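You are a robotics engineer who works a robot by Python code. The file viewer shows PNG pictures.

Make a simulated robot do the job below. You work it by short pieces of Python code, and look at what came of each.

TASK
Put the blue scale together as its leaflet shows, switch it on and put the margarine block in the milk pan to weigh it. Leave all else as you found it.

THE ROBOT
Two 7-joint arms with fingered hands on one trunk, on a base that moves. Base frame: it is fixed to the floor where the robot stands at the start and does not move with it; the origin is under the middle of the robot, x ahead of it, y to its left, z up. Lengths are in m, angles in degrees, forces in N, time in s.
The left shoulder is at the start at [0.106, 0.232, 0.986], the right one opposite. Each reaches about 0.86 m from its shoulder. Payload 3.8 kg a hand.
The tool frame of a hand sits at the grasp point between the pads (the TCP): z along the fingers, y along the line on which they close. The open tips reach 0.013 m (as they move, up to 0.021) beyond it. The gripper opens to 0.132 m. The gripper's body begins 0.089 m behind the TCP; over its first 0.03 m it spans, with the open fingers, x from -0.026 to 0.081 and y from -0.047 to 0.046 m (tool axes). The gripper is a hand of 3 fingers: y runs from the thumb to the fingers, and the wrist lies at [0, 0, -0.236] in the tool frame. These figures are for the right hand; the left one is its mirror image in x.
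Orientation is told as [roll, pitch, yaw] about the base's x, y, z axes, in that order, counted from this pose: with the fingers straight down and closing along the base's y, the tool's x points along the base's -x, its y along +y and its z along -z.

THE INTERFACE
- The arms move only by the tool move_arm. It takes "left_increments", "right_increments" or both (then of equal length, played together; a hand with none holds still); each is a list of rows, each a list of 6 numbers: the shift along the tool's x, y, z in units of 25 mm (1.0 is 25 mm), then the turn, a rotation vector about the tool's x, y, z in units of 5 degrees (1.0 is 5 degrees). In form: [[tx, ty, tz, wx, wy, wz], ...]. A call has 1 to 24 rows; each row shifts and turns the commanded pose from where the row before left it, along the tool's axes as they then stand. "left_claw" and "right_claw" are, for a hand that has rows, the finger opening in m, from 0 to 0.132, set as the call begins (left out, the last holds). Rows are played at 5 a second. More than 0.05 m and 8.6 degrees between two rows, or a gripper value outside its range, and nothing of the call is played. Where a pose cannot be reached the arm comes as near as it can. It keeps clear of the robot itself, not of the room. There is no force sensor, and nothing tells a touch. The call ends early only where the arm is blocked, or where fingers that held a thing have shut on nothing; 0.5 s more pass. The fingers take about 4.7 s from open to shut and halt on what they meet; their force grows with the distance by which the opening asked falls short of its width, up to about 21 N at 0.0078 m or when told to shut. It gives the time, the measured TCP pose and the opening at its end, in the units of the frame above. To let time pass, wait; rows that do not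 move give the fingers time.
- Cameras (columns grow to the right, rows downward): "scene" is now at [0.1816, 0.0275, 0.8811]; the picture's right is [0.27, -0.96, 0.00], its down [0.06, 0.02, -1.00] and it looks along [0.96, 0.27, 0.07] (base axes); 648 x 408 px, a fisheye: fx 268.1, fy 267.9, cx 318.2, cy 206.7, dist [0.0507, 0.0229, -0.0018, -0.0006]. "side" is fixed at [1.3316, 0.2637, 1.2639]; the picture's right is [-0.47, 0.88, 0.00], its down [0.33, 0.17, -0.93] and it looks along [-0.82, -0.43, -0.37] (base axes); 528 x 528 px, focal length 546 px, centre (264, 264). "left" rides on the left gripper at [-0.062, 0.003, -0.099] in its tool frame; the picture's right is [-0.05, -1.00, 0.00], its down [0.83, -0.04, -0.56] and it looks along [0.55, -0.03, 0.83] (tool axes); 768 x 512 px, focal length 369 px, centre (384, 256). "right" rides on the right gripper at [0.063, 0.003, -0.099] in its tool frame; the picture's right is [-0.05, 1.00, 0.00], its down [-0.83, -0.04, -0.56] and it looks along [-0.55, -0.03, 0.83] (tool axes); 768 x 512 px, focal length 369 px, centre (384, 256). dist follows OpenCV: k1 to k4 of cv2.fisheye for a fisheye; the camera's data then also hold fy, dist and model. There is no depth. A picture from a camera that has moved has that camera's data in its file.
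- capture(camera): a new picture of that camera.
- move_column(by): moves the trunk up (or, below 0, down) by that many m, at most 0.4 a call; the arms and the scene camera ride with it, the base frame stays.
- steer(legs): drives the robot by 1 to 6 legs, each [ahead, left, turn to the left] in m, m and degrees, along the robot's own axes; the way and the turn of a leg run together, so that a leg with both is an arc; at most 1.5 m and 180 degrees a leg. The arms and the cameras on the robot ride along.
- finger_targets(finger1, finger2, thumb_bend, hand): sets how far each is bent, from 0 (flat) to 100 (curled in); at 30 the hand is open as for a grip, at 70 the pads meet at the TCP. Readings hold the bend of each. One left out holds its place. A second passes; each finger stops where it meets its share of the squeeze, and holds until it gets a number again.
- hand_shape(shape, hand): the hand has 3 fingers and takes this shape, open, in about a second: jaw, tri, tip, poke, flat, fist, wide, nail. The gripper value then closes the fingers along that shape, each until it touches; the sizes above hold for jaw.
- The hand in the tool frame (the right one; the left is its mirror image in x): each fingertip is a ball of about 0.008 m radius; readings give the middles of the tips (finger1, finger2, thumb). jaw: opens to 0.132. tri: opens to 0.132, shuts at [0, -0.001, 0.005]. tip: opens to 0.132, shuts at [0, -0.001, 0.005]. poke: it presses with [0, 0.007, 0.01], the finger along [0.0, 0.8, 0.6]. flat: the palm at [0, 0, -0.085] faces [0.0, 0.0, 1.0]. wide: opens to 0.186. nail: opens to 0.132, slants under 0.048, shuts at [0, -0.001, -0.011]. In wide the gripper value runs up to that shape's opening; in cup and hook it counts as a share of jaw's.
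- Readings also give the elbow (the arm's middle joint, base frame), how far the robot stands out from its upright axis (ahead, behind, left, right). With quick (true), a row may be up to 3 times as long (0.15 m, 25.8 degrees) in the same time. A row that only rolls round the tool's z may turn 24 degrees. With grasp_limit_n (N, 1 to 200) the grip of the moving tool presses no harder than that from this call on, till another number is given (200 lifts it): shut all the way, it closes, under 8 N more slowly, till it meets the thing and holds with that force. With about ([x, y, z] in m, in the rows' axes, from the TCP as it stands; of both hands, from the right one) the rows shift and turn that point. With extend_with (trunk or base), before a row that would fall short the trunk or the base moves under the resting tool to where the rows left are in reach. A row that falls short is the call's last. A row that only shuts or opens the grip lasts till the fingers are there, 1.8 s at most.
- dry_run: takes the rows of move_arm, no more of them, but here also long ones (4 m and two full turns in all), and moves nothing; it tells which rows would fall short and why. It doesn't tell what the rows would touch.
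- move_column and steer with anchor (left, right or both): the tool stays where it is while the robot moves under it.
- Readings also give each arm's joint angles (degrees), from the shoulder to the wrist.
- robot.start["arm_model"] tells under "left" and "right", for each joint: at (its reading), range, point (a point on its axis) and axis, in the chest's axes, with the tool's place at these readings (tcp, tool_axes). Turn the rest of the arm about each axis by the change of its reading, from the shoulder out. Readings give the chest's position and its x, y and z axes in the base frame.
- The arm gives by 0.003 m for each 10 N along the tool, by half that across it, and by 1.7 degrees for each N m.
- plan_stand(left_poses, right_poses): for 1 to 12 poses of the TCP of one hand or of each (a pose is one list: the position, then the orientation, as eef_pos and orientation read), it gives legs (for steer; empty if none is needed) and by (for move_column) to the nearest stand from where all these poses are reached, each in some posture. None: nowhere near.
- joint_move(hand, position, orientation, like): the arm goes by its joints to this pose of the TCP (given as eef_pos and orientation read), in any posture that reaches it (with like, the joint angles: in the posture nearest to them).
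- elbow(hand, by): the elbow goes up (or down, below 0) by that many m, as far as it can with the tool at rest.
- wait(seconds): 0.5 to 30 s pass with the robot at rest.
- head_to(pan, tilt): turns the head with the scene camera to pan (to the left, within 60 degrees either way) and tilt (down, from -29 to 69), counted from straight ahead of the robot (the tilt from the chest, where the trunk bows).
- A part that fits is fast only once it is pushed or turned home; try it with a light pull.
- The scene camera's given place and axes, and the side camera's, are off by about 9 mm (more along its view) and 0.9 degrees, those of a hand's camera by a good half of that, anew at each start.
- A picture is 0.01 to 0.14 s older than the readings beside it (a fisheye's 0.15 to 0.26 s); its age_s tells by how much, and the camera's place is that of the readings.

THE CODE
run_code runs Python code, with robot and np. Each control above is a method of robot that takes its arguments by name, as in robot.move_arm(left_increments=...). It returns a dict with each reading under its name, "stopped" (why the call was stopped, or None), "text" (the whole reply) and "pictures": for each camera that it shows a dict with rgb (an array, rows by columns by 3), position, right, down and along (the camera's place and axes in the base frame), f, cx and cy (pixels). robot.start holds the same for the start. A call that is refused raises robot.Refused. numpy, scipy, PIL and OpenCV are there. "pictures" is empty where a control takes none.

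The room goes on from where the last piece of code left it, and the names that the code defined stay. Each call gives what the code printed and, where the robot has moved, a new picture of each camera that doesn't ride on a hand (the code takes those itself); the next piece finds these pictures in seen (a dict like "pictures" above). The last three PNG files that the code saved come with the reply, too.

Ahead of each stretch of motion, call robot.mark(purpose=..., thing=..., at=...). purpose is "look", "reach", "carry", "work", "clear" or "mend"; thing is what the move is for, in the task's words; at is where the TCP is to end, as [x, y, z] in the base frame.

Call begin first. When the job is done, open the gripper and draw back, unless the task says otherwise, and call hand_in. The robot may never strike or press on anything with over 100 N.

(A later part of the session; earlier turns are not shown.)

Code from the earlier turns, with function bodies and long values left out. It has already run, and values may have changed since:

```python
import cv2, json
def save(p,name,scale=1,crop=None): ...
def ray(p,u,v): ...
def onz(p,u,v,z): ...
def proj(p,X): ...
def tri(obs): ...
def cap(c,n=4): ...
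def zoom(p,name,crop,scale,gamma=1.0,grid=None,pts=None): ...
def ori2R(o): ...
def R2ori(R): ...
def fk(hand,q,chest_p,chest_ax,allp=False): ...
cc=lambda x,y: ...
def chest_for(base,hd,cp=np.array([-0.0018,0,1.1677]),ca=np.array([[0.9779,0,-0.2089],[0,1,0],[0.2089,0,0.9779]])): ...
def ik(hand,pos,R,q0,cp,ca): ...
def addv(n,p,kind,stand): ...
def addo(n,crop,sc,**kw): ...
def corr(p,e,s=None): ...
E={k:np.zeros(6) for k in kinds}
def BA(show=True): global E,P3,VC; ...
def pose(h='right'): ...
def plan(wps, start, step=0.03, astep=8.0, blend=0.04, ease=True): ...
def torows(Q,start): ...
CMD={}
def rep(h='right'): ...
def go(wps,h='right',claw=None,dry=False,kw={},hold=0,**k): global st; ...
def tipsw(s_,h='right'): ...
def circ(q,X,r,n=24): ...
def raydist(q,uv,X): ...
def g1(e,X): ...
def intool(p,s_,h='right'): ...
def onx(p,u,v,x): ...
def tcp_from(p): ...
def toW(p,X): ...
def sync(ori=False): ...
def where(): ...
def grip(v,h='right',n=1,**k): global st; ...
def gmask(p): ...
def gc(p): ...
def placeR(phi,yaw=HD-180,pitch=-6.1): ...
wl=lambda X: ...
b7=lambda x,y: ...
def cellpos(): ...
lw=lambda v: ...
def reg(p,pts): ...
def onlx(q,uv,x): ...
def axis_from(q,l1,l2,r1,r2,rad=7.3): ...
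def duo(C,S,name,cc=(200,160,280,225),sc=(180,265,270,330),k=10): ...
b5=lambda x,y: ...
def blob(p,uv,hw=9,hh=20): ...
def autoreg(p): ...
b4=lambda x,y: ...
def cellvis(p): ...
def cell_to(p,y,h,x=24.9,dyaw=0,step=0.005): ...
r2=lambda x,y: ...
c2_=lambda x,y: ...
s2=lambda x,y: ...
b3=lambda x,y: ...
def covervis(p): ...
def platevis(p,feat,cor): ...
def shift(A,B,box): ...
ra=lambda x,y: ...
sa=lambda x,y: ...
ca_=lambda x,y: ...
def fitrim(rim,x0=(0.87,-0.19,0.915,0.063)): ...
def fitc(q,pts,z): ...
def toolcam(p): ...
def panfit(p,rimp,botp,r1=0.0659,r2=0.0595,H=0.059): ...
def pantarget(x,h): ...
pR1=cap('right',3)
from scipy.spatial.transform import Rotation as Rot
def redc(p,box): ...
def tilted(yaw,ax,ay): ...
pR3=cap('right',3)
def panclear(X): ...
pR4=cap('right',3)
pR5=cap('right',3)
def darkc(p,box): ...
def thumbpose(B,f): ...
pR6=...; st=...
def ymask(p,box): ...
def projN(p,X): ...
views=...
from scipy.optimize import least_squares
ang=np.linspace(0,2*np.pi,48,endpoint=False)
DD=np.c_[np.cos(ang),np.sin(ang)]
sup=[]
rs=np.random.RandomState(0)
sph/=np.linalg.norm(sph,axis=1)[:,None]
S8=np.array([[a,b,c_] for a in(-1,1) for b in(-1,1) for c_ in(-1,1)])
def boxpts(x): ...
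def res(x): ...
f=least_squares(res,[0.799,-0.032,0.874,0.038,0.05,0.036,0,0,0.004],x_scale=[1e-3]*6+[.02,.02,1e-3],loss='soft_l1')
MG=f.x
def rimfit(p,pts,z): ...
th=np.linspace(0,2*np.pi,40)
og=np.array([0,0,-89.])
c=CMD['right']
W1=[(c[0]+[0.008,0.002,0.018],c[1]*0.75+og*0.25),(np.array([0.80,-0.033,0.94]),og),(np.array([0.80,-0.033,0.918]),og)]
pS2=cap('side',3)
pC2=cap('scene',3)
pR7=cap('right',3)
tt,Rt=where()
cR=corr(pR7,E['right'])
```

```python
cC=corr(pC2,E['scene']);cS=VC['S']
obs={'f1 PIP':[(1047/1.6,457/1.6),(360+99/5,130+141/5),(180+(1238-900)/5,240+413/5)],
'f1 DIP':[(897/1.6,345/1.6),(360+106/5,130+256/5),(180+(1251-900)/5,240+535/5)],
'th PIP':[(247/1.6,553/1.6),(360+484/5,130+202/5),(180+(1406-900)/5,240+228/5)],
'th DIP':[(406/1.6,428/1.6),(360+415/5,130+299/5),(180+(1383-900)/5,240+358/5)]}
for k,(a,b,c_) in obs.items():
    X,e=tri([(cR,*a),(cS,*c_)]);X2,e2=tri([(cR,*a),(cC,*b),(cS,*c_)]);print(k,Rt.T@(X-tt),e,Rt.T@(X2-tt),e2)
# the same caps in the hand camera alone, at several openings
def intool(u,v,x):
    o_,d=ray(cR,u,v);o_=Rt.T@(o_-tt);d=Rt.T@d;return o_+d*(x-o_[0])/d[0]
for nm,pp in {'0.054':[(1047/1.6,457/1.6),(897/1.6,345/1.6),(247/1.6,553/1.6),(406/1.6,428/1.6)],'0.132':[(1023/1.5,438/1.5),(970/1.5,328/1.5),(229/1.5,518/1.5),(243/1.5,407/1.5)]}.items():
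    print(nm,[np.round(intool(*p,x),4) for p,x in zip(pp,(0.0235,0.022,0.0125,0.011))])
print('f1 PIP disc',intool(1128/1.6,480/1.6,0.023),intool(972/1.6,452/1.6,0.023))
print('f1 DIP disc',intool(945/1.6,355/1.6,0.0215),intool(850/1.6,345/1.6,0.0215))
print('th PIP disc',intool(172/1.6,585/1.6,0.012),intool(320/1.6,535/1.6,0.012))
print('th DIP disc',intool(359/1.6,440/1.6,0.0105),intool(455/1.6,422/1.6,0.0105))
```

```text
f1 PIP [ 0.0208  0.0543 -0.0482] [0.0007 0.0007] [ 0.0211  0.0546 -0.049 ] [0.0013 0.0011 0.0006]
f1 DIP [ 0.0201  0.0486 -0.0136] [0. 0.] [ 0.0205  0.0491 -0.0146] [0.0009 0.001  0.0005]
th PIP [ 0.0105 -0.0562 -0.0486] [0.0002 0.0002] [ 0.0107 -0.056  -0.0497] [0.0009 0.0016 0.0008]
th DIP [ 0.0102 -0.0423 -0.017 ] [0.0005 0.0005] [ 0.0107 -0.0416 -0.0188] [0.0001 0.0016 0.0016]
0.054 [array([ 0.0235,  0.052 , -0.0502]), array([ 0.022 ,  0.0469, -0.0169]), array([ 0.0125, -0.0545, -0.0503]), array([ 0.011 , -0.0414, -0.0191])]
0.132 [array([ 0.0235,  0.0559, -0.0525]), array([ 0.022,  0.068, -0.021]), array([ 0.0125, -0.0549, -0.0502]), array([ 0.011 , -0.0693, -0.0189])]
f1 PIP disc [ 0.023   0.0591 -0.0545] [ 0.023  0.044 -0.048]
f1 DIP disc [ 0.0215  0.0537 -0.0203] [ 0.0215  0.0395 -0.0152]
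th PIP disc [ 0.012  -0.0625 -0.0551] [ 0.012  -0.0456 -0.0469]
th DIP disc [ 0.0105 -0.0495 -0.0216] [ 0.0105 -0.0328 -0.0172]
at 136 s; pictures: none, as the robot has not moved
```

```python
robot.mark(purpose='reach',thing='margarine block',at=[0.7995,-0.0325,0.8855])
go([([0.7995,-0.0325,0.8855],og)],step=0.012)
grip(0.0,grasp_limit_n=5)
pS2=cap('side',3); pC2=cap('scene',3); pR8=cap('right',3)
tt,Rt=where();print([tt+Rt@np.array(x) for x in st['right_fingertips']])
save(pR8,'r.png',1.6)
duo(pC2,pS2,'d.png',cc=(360,130,540,275),sc=(180,240,350,410),k=5)
```

```text
t 137.0 stop None 
 pos [0.7995, -0.0318, 0.8861] ori [0.3, 0.0, -89.1] open 0.054 bend [54.0, 54.0, 54.0] 
 tips [[0.0121, 0.0352, 0.0054], [-0.0125, 0.0347, 0.0044], [0.0, -0.0357, 0.0035]] 
 q [18.4, 117.3, -35.7, 119.7, 102.5, -52.6, 19.9] elbow [0.5639, -0.0884, 1.2979] chest [0.4992, 0.4452, 1.169] base [0.5022, 0.445, -0.2]
t 139.8 stop None 
 pos [0.7991, -0.0314, 0.8884] ori [0.3, 0.0, -89.1] open 0.0354 bend [65.0, 66.0, 53.0] 
 tips [[0.0119, 0.017, 0.0064], [-0.0121, 0.0155, 0.0049], [-0.0004, -0.0376, 0.0046]] 
 q [18.4, 117.4, -35.7, 119.8, 102.6, -52.7, 19.9] elbow [0.5614, -0.0884, 1.2978] chest [0.4991, 0.4455, 1.169] base [0.5022, 0.445, -0.2]
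tcp [ 0.7996 -0.0319  0.8867] [  0.2535  -0.195  -89.1303] cmd (array([ 0.7995, -0.0325,  0.8855]), array([  0.,   0., -89.]))
[array([ 0.8164, -0.0197,  0.8803]), array([ 0.8153, -0.0437,  0.8819]), array([ 0.762 , -0.0329,  0.8819])]
at 140 s; pictures: scene, side, r.png, d.png
```

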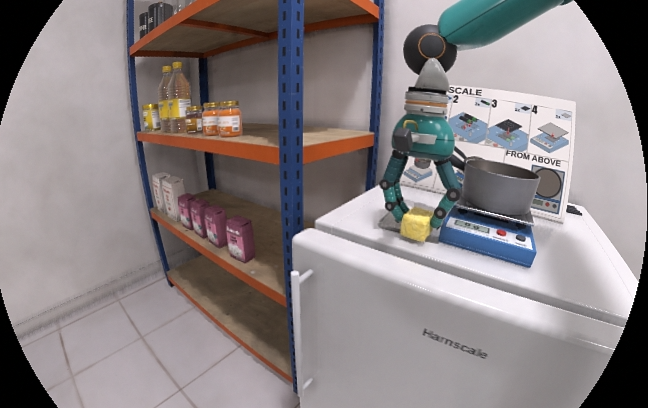

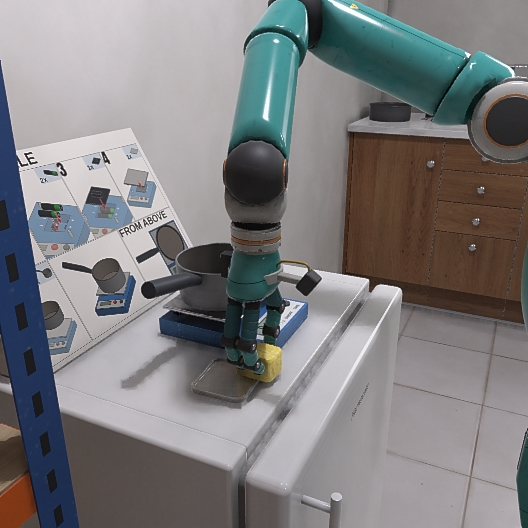

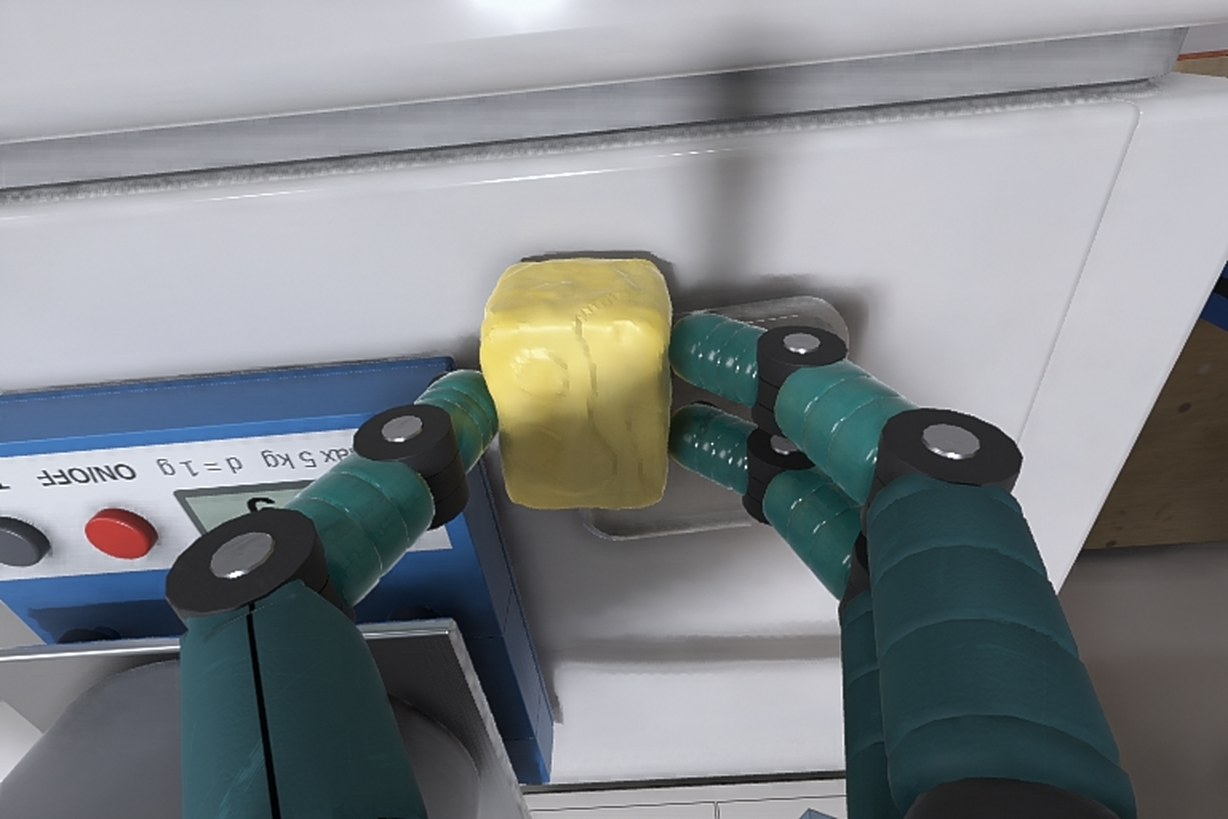

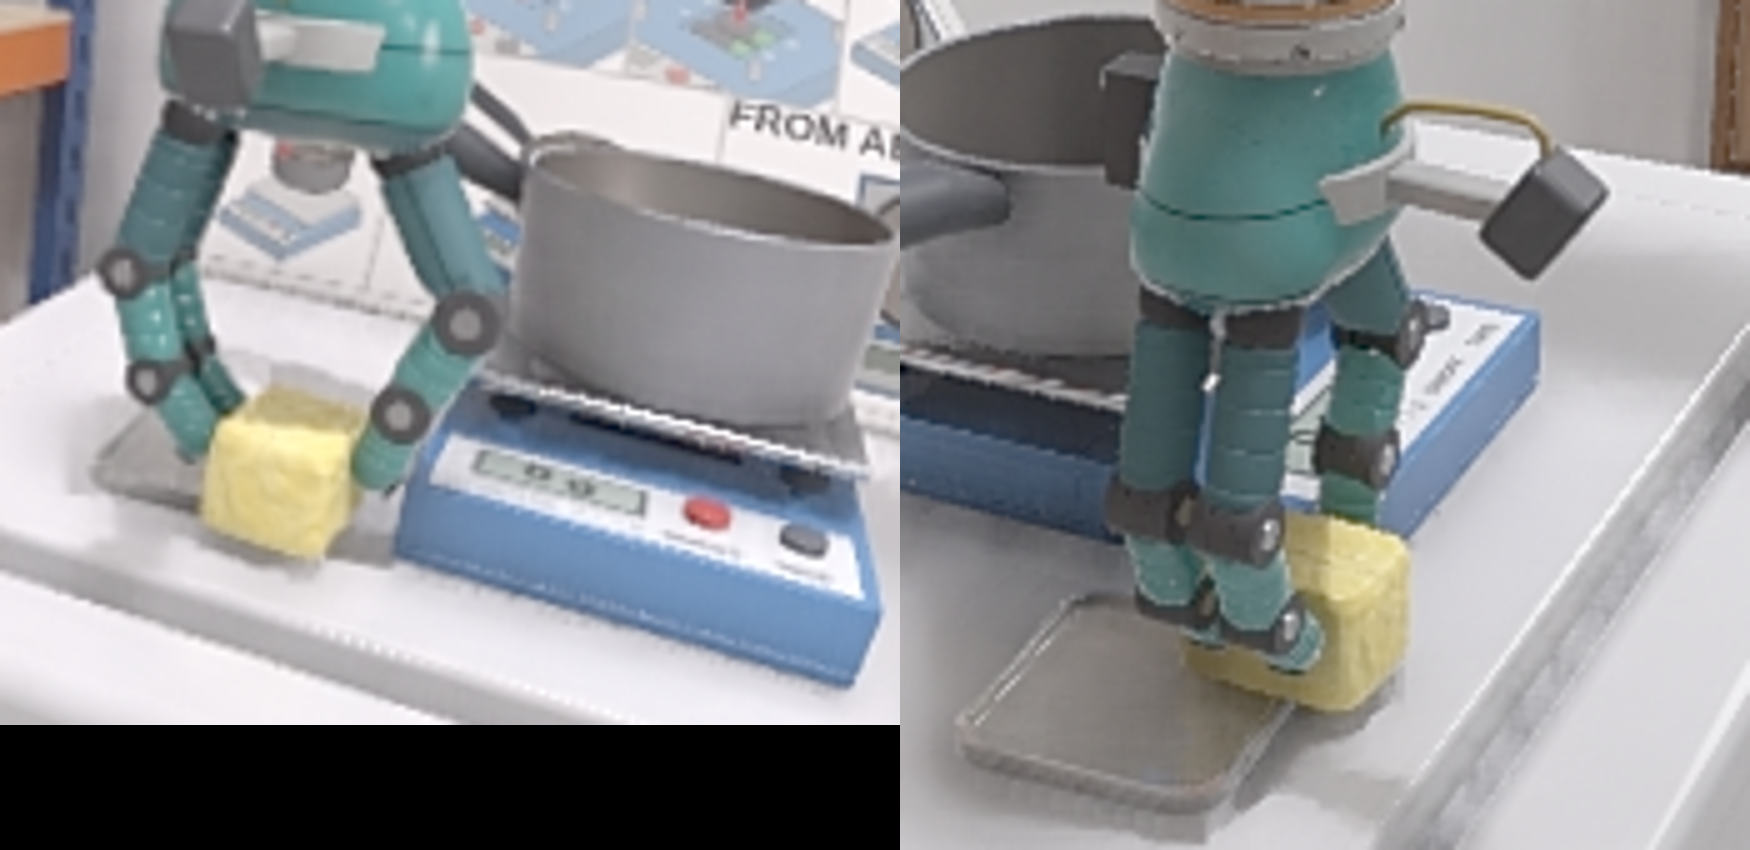

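```python
robot.mark(purpose='carry',thing='margarine block',at=[0.69,-0.157,0.931])
go([([0.802,-0.0325,0.915],og)],step=0.012)
pS2=cap('side',3); pC2=cap('scene',3); pR9=cap('right',3)
tt,Rt=where();print([tt+Rt@np.array(x) for x in st['right_fingertips']])
save(pR9,'r.png',1.6)
duo(pC2,pS2,'d.png',cc=(360,130,540,275),sc=(180,240,350,410),k=5)
```

```text
t 141.0 stop None 
 pos [0.8013, -0.033, 0.9175] ori [0.4, -0.1, -89.1] open 0.0341 bend [65.0, 66.0, 53.0] 
 tips [[0.0118, 0.015, 0.0048], [-0.0121, 0.0155, 0.0049], [-0.0004, -0.0376, 0.0046]] 
 q [20.7, 121.9, -35.9, 119.9, 108.6, -53.6, 16.5] elbow [0.5536, -0.078, 1.3222] chest [0.4991, 0.4454, 1.169] base [0.5022, 0.445, -0.2]
tcp [ 0.8021 -0.0329  0.9167] [  0.3586  -0.0931 -89.0464] cmd (array([ 0.802 , -0.0325,  0.915 ]), array([  0.,   0., -89.]))
[array([ 0.8169, -0.0209,  0.912 ]), array([ 0.8178, -0.0447,  0.9119]), array([ 0.7645, -0.0339,  0.9118])]
at 141 s; pictures: scene, side, r.png, d.png
```

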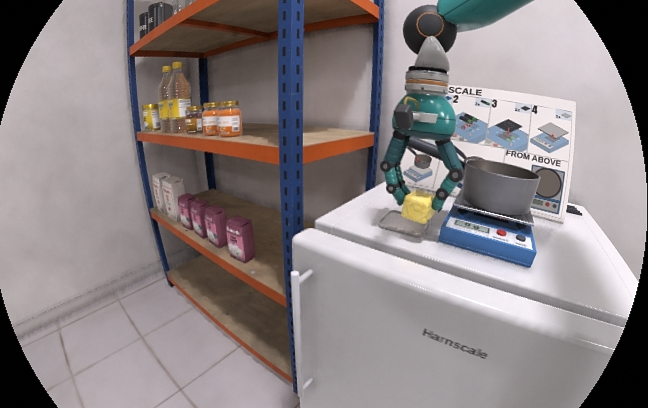

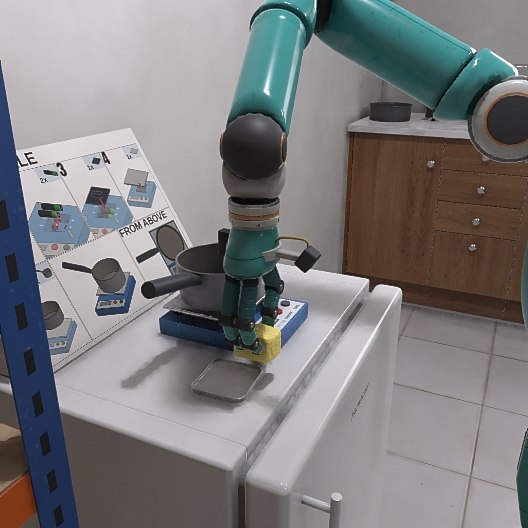

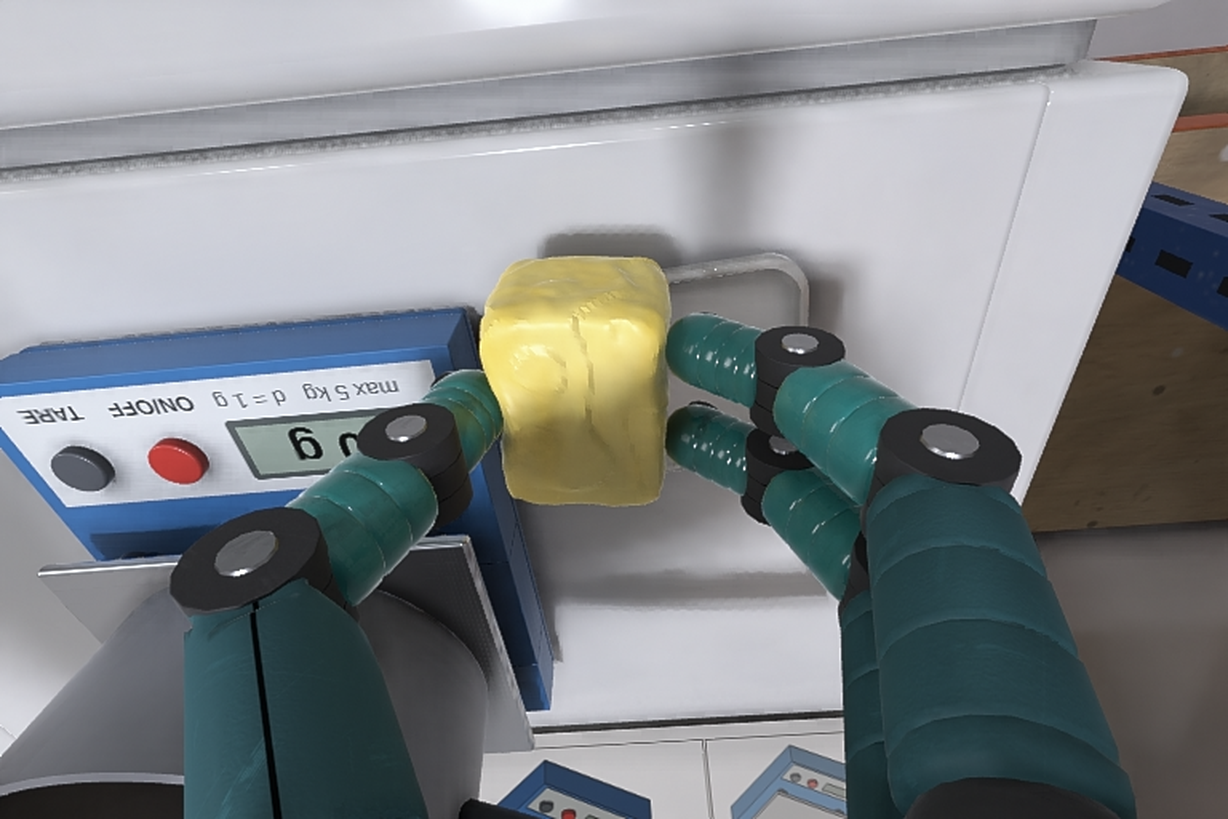

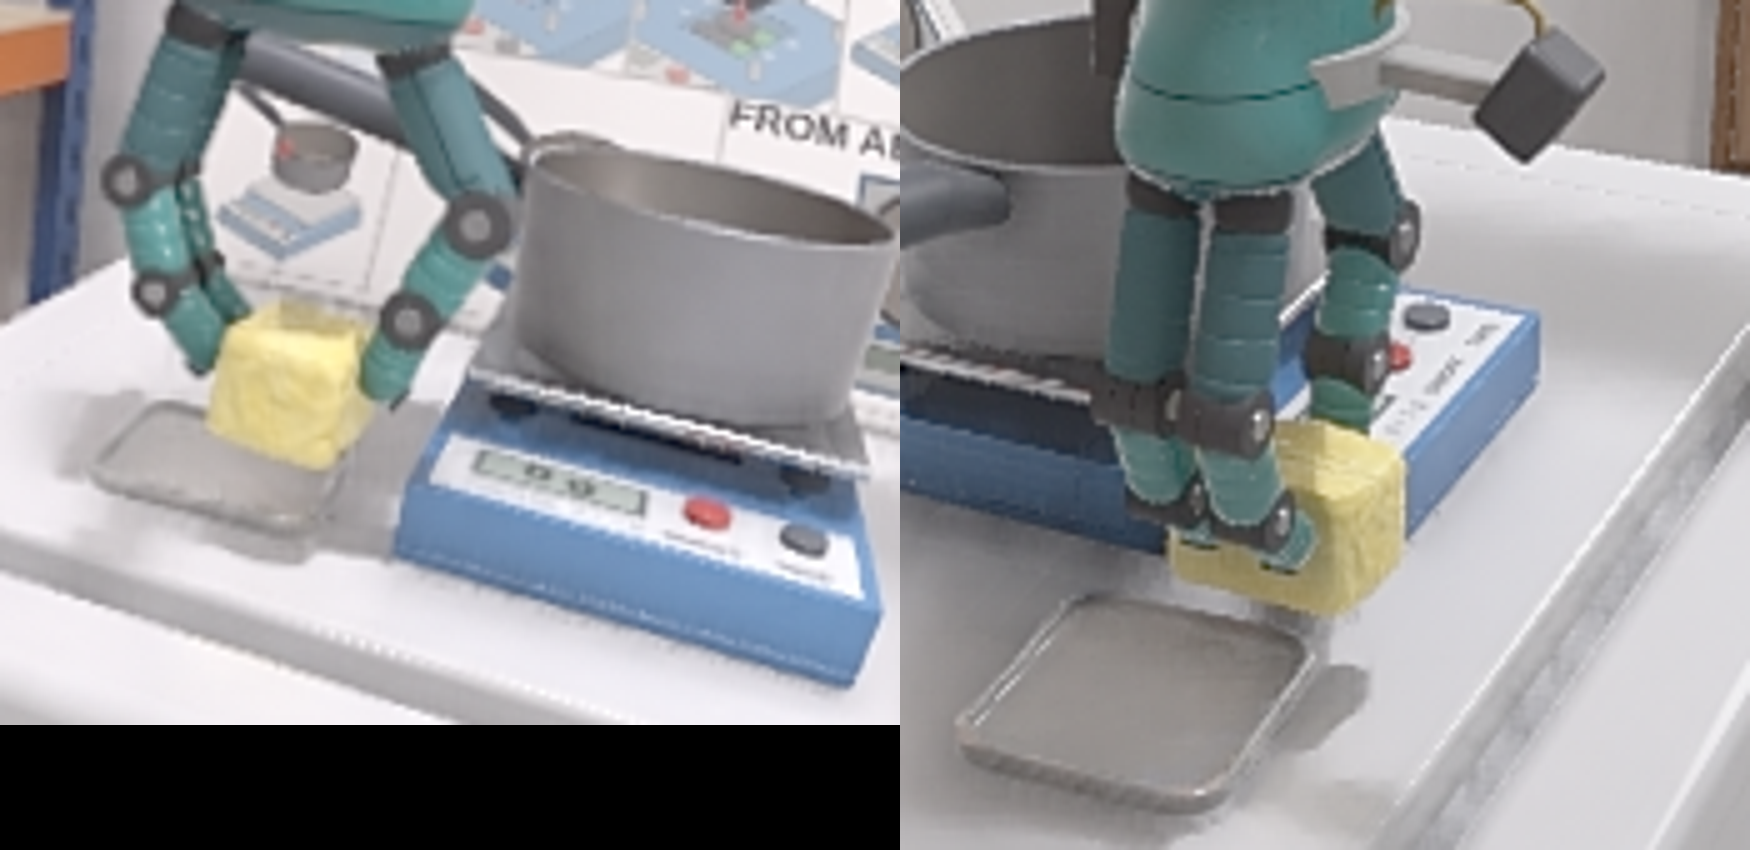

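```python
PANC=np.array([0.687,-0.1572])
def panclear2(X):
    r=np.hypot(*(X[:2]-PANC))
    a=np.hypot(max(r-0.067,0.0635-r,0),max(X[2]-0.961,0))
    A=np.array([0.753,-0.152,0.95]);B=np.array([0.87,-0.145,0.985]);s=np.clip((X-A)@(B-A)/((B-A)@(B-A)),0,1)
    return min(a,np.linalg.norm(X-A-s*(B-A))-0.014 if r>0.065 else 1)
HP2=[([sx*0.026,-0.011+sy*0.02,0.032],0.0) for sx in(-1,0,1) for sy in(-1,0,1)]+[([sx*0.012,0.034,-0.012],0.01) for sx in(-1,1)]+[([0,-0.043,-0.018],0.011),([0,-0.0376,0.005],0.01)]
c=CMD['right']
W2=[(np.array([0.78,-0.05,1.012]),og),(np.array([0.694,-0.157,1.022]),og),(np.array([0.694,-0.157,0.958]),og)]
cl=[]
for q in plan(W2,c,step=0.008,blend=0.035):
    Rq=ori2R(q[3:]);cl.append(min(panclear2(q[:3]+Rq@np.array(p))-r for p,r in HP2))
print(np.round(cl,3))
if min(cl)>0.01:
    robot.mark(purpose='carry',thing='margarine block',at=[0.694,-0.157,0.931])
    go(W2,step=0.024,blend=0.035)
    pS2=cap('side',3); pC2=cap('scene',3); pR10=cap('right',3)
    tt,Rt=where()
    cR=corr(pR10,E['right'])
    zoom(pR10,'r.png',(0,0,768,512),1.6,0.8,pts=[proj(cR,[PANC[0]+0.0635*np.cos(a),PANC[1]+0.0635*np.sin(a),0.961]) for a in th])
    duo(pC2,pS2,'d.png',cc=(410,100,570,275),sc=(140,180,320,360),k=5)
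```

```text
[0.061 0.059 0.057 0.055 0.053 0.051 0.049 0.047 0.044 0.042 0.038 0.034 0.03  0.027 0.024 0.022 0.022 0.023 0.023 0.023 0.024 0.025 0.025 0.026
 0.026 0.027 0.028 0.03  0.032 0.031 0.029 0.028 0.028 0.025 0.019 0.014 0.013]
t 144.1 stop None 
 pos [0.6952, -0.1571, 0.9581] ori [0.1, -0.3, -89.1] open 0.034 bend [66.0, 66.0, 54.0] 
 tips [[0.0118, 0.015, 0.0048], [-0.0121, 0.0155, 0.0049], [0.0004, -0.0363, 0.004]] 
 q [46.1, 137.9, -77.2, 112.2, 125.3, -51.3, -22.4] elbow [0.4777, -0.046, 1.3667] chest [0.4991, 0.4453, 1.1691] base [0.5022, 0.445, -0.2]
tcp [ 0.6954 -0.1567  0.958 ] [  0.156   -0.3198 -89.0977] cmd (array([ 0.694, -0.157,  0.958]), array([  0.,   0., -89.]))
at 144 s; pictures: scene, side, r.png, d.png
```

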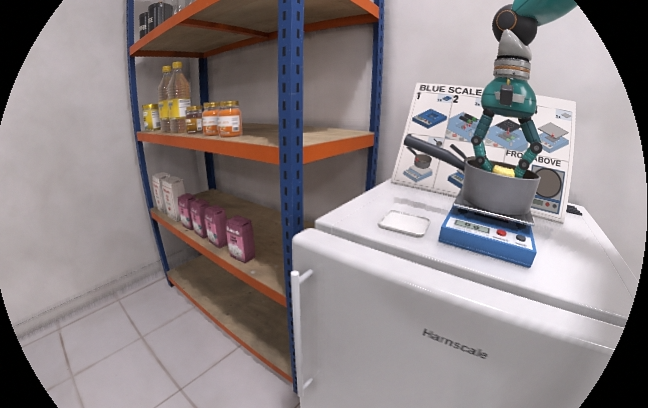

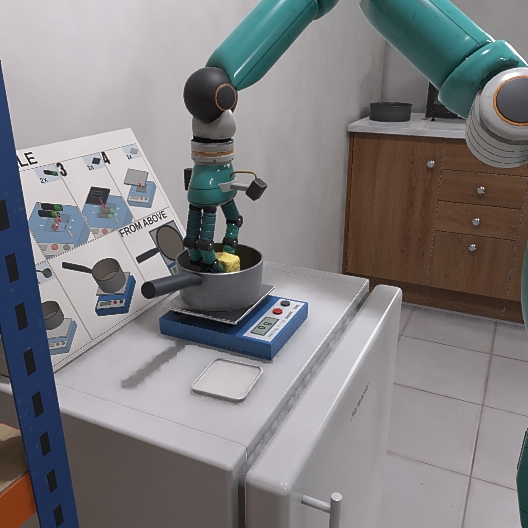

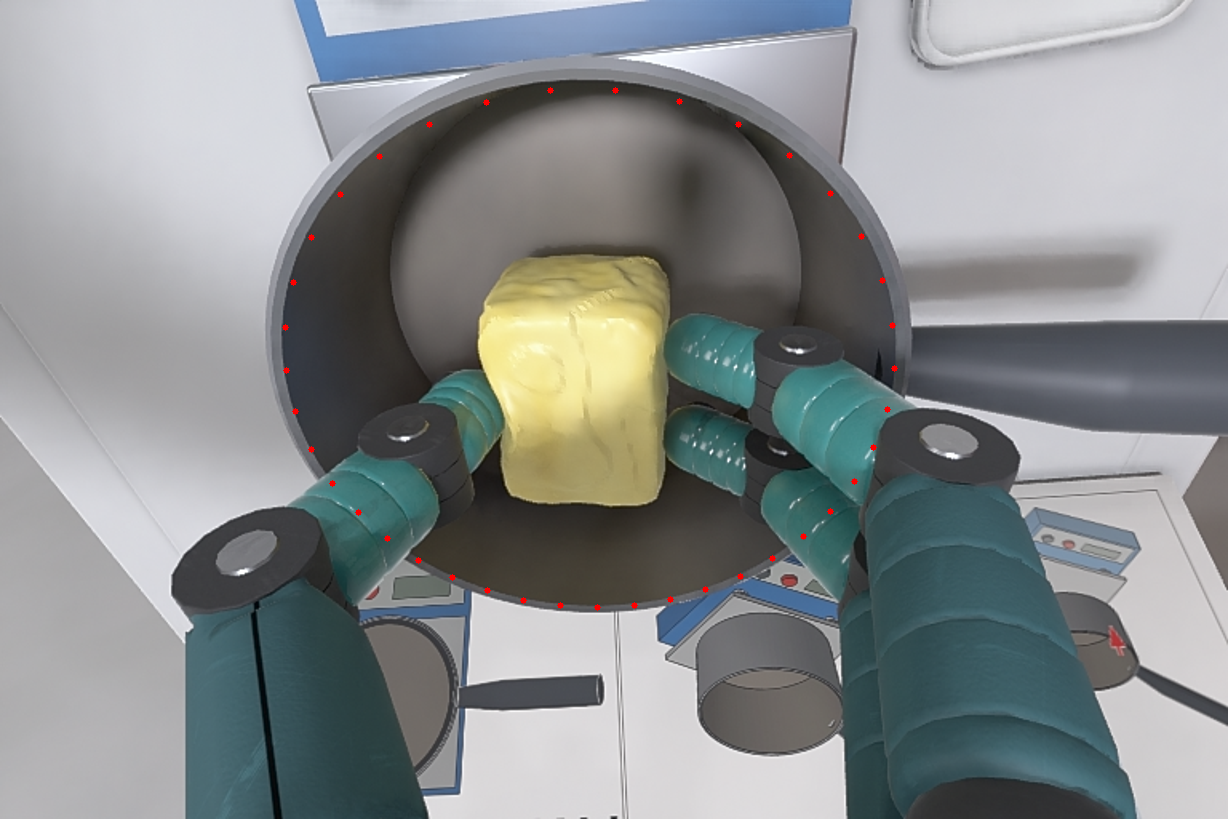

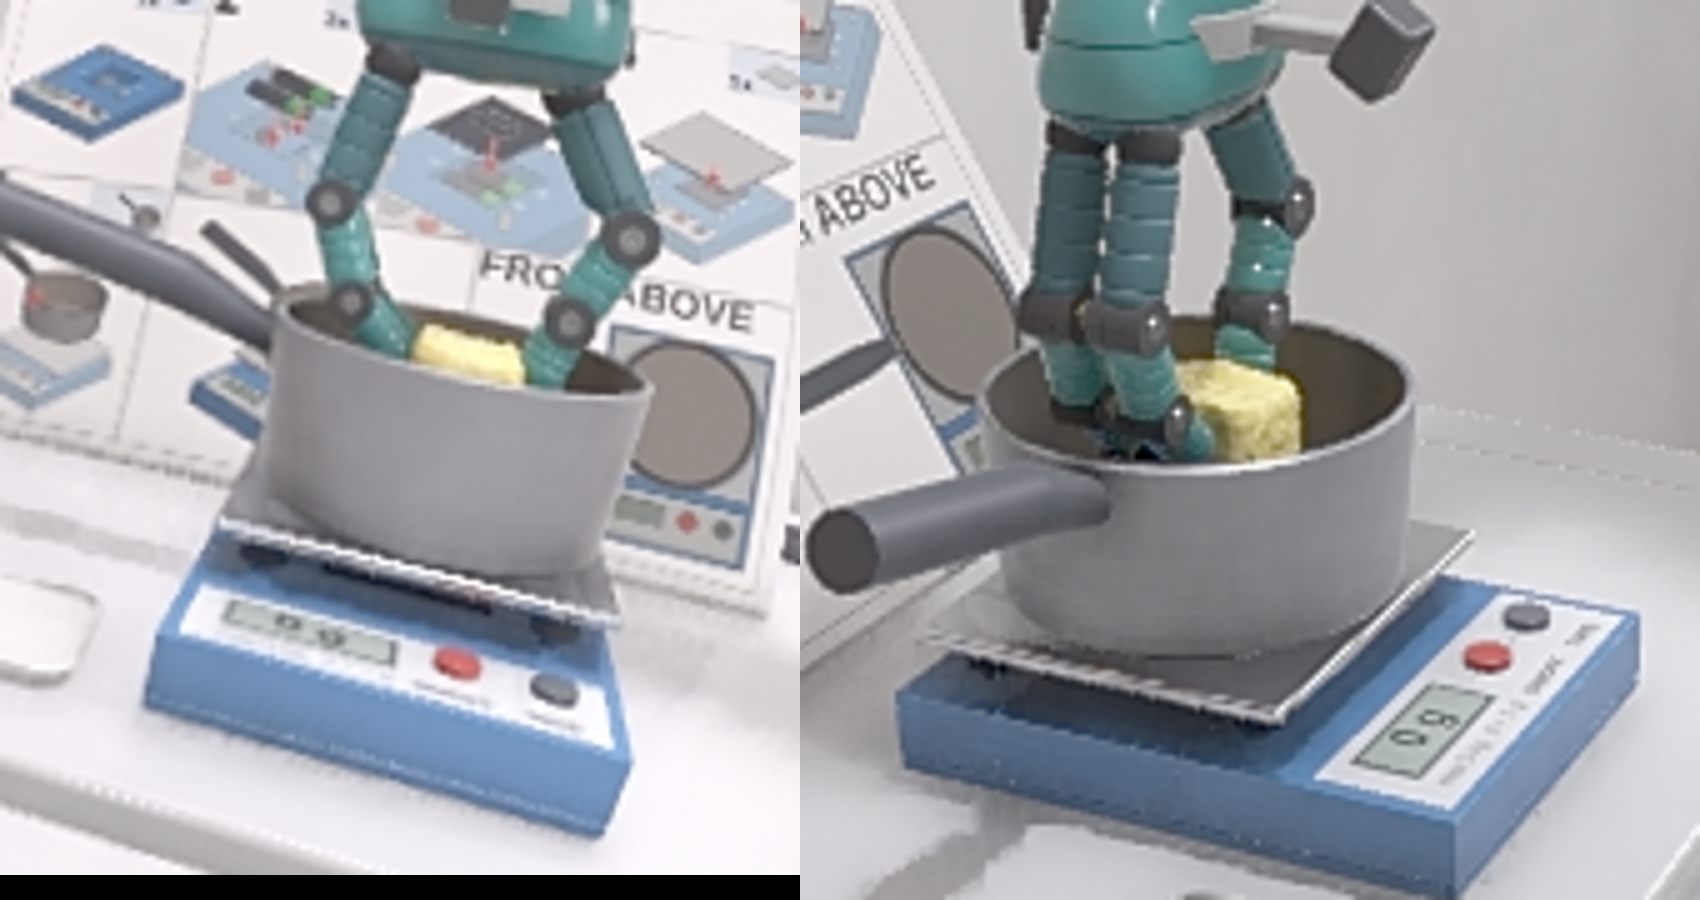

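```python
robot.mark(purpose='carry',thing='margarine block',at=[0.6928,-0.157,0.9315])
go([([0.6928,-0.157,0.9315],og)],step=0.008)
pS2=cap('side',3); pC2=cap('scene',3); pR11=cap('right',3)
tt,Rt=where()
save(pR11,'r.png',1.6)
duo(pC2,pS2,'d.png',cc=(410,100,570,275),sc=(140,180,320,360),k=5)
```

```text
t 145.4 stop None 
 pos [0.6921, -0.1568, 0.9348] ori [0.1, -0.3, -89.3] open 0.034 bend [66.0, 66.0, 54.0] 
 tips [[0.0118, 0.015, 0.0048], [-0.0121, 0.0155, 0.0049], [0.0004, -0.0363, 0.004]] 
 q [45.0, 135.5, -79.2, 112.5, 123.5, -47.5, -21.2] elbow [0.4868, -0.0534, 1.3596] chest [0.499, 0.4457, 1.1691] base [0.5022, 0.445, -0.2]
tcp [ 0.6939 -0.1569  0.9346] [  0.0289  -0.3489 -89.001 ] cmd (array([ 0.6928, -0.157 ,  0.9315]), array([  0.,   0., -89.]))
at 145 s; pictures: scene, side, r.png, d.png
```

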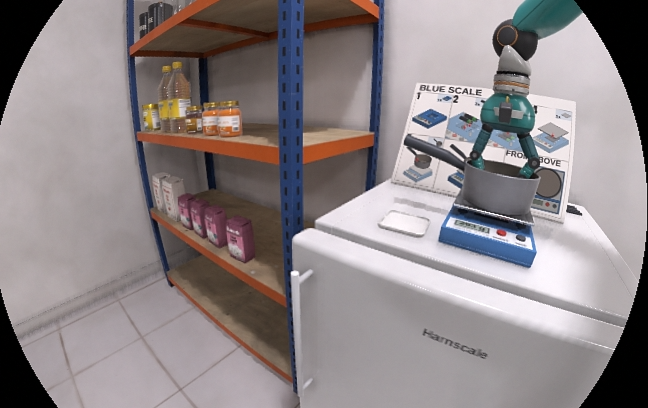

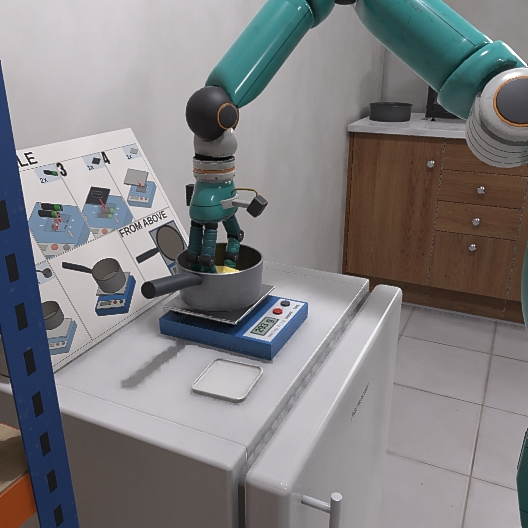

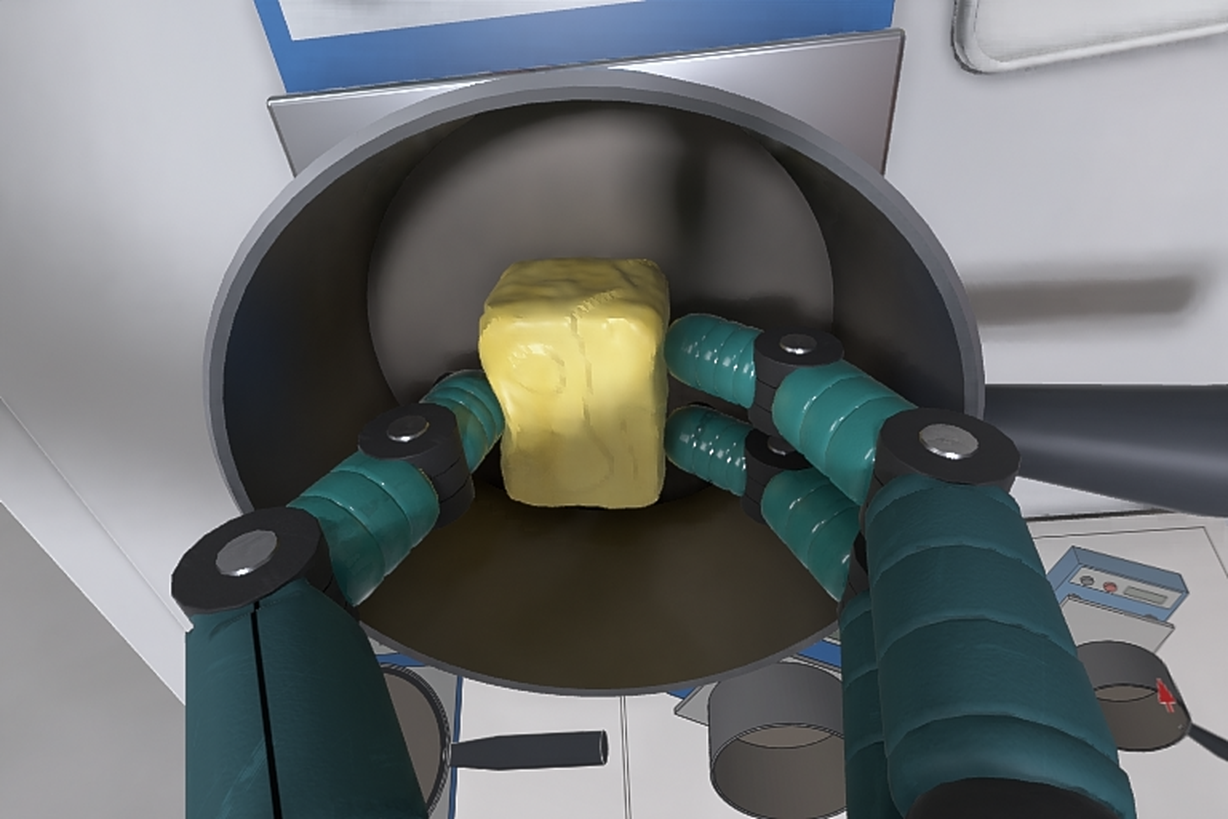

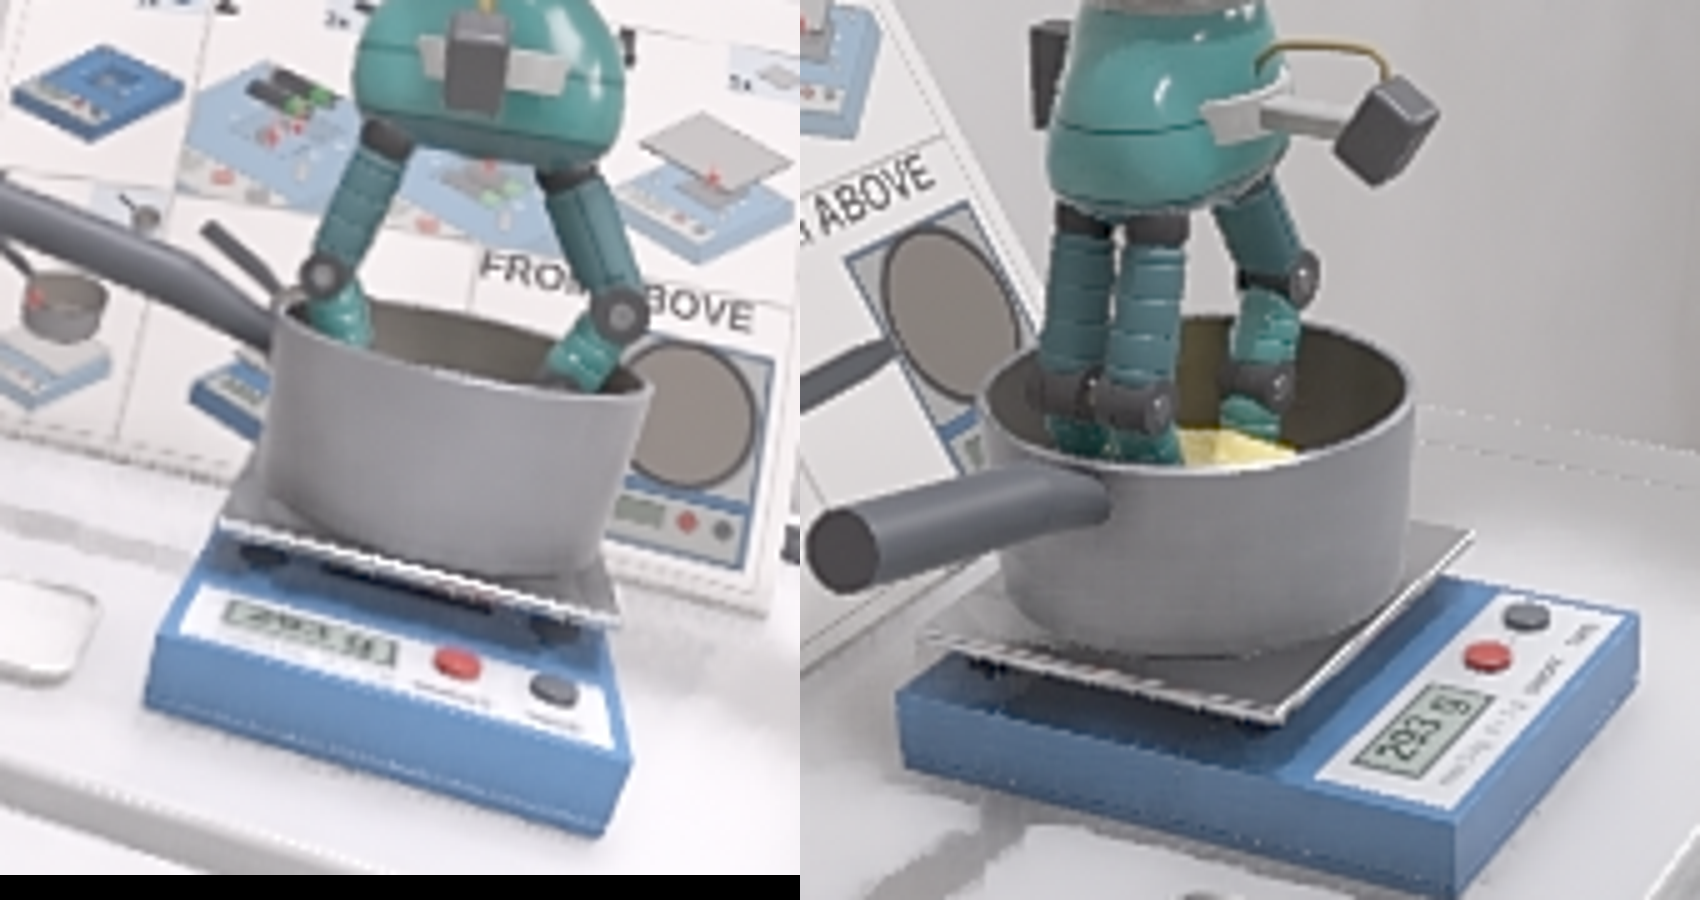

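```python
robot.mark(purpose='clear',thing='margarine block',at=[0.70,-0.12,1.05])
go([([0.6838,-0.157,0.9355],og)],claw=0.049,step=0.0052,ease=False)
pS2=cap('side',3); pC2=cap('scene',3); pR12=cap('right',3)
tt,Rt=where()
save(pR12,'r.png',1.6)
duo(pC2,pS2,'d.png',cc=(410,100,570,275),sc=(140,180,320,360),k=5)
go([([0.6838,-0.157,1.02],og),([0.70,-0.12,1.05],og)],dry=True,blend=0.025)
```

```text
t 146.3 stop None 
 pos [0.683, -0.1585, 0.9371] ori [0.0, -0.3, -89.1] open 0.0486 bend [55.0, 55.0, 55.0] 
 tips [[0.0119, 0.0319, 0.0049], [-0.0122, 0.0316, 0.0046], [0.0001, -0.0328, 0.004]] 
 q [45.3, 137.0, -80.5, 113.4, 124.0, -46.9, -22.6] elbow [0.481, -0.0493, 1.3631] chest [0.4991, 0.4454, 1.169] base [0.5022, 0.445, -0.2]
tcp [ 0.6853 -0.1573  0.9371] [  0.0436  -0.4185 -89.1874] cmd (array([ 0.6838, -0.157 ,  0.9355]), array([  0.,   0., -89.]))
6 rows
every row is in reach
right fingertips at the last pose, as now bent (base frame): [[0.731, -0.107, 1.045], [0.731, -0.131, 1.045], [0.666, -0.12, 1.046]]
at 146 s; pictures: scene, side, r.png, d.png
```

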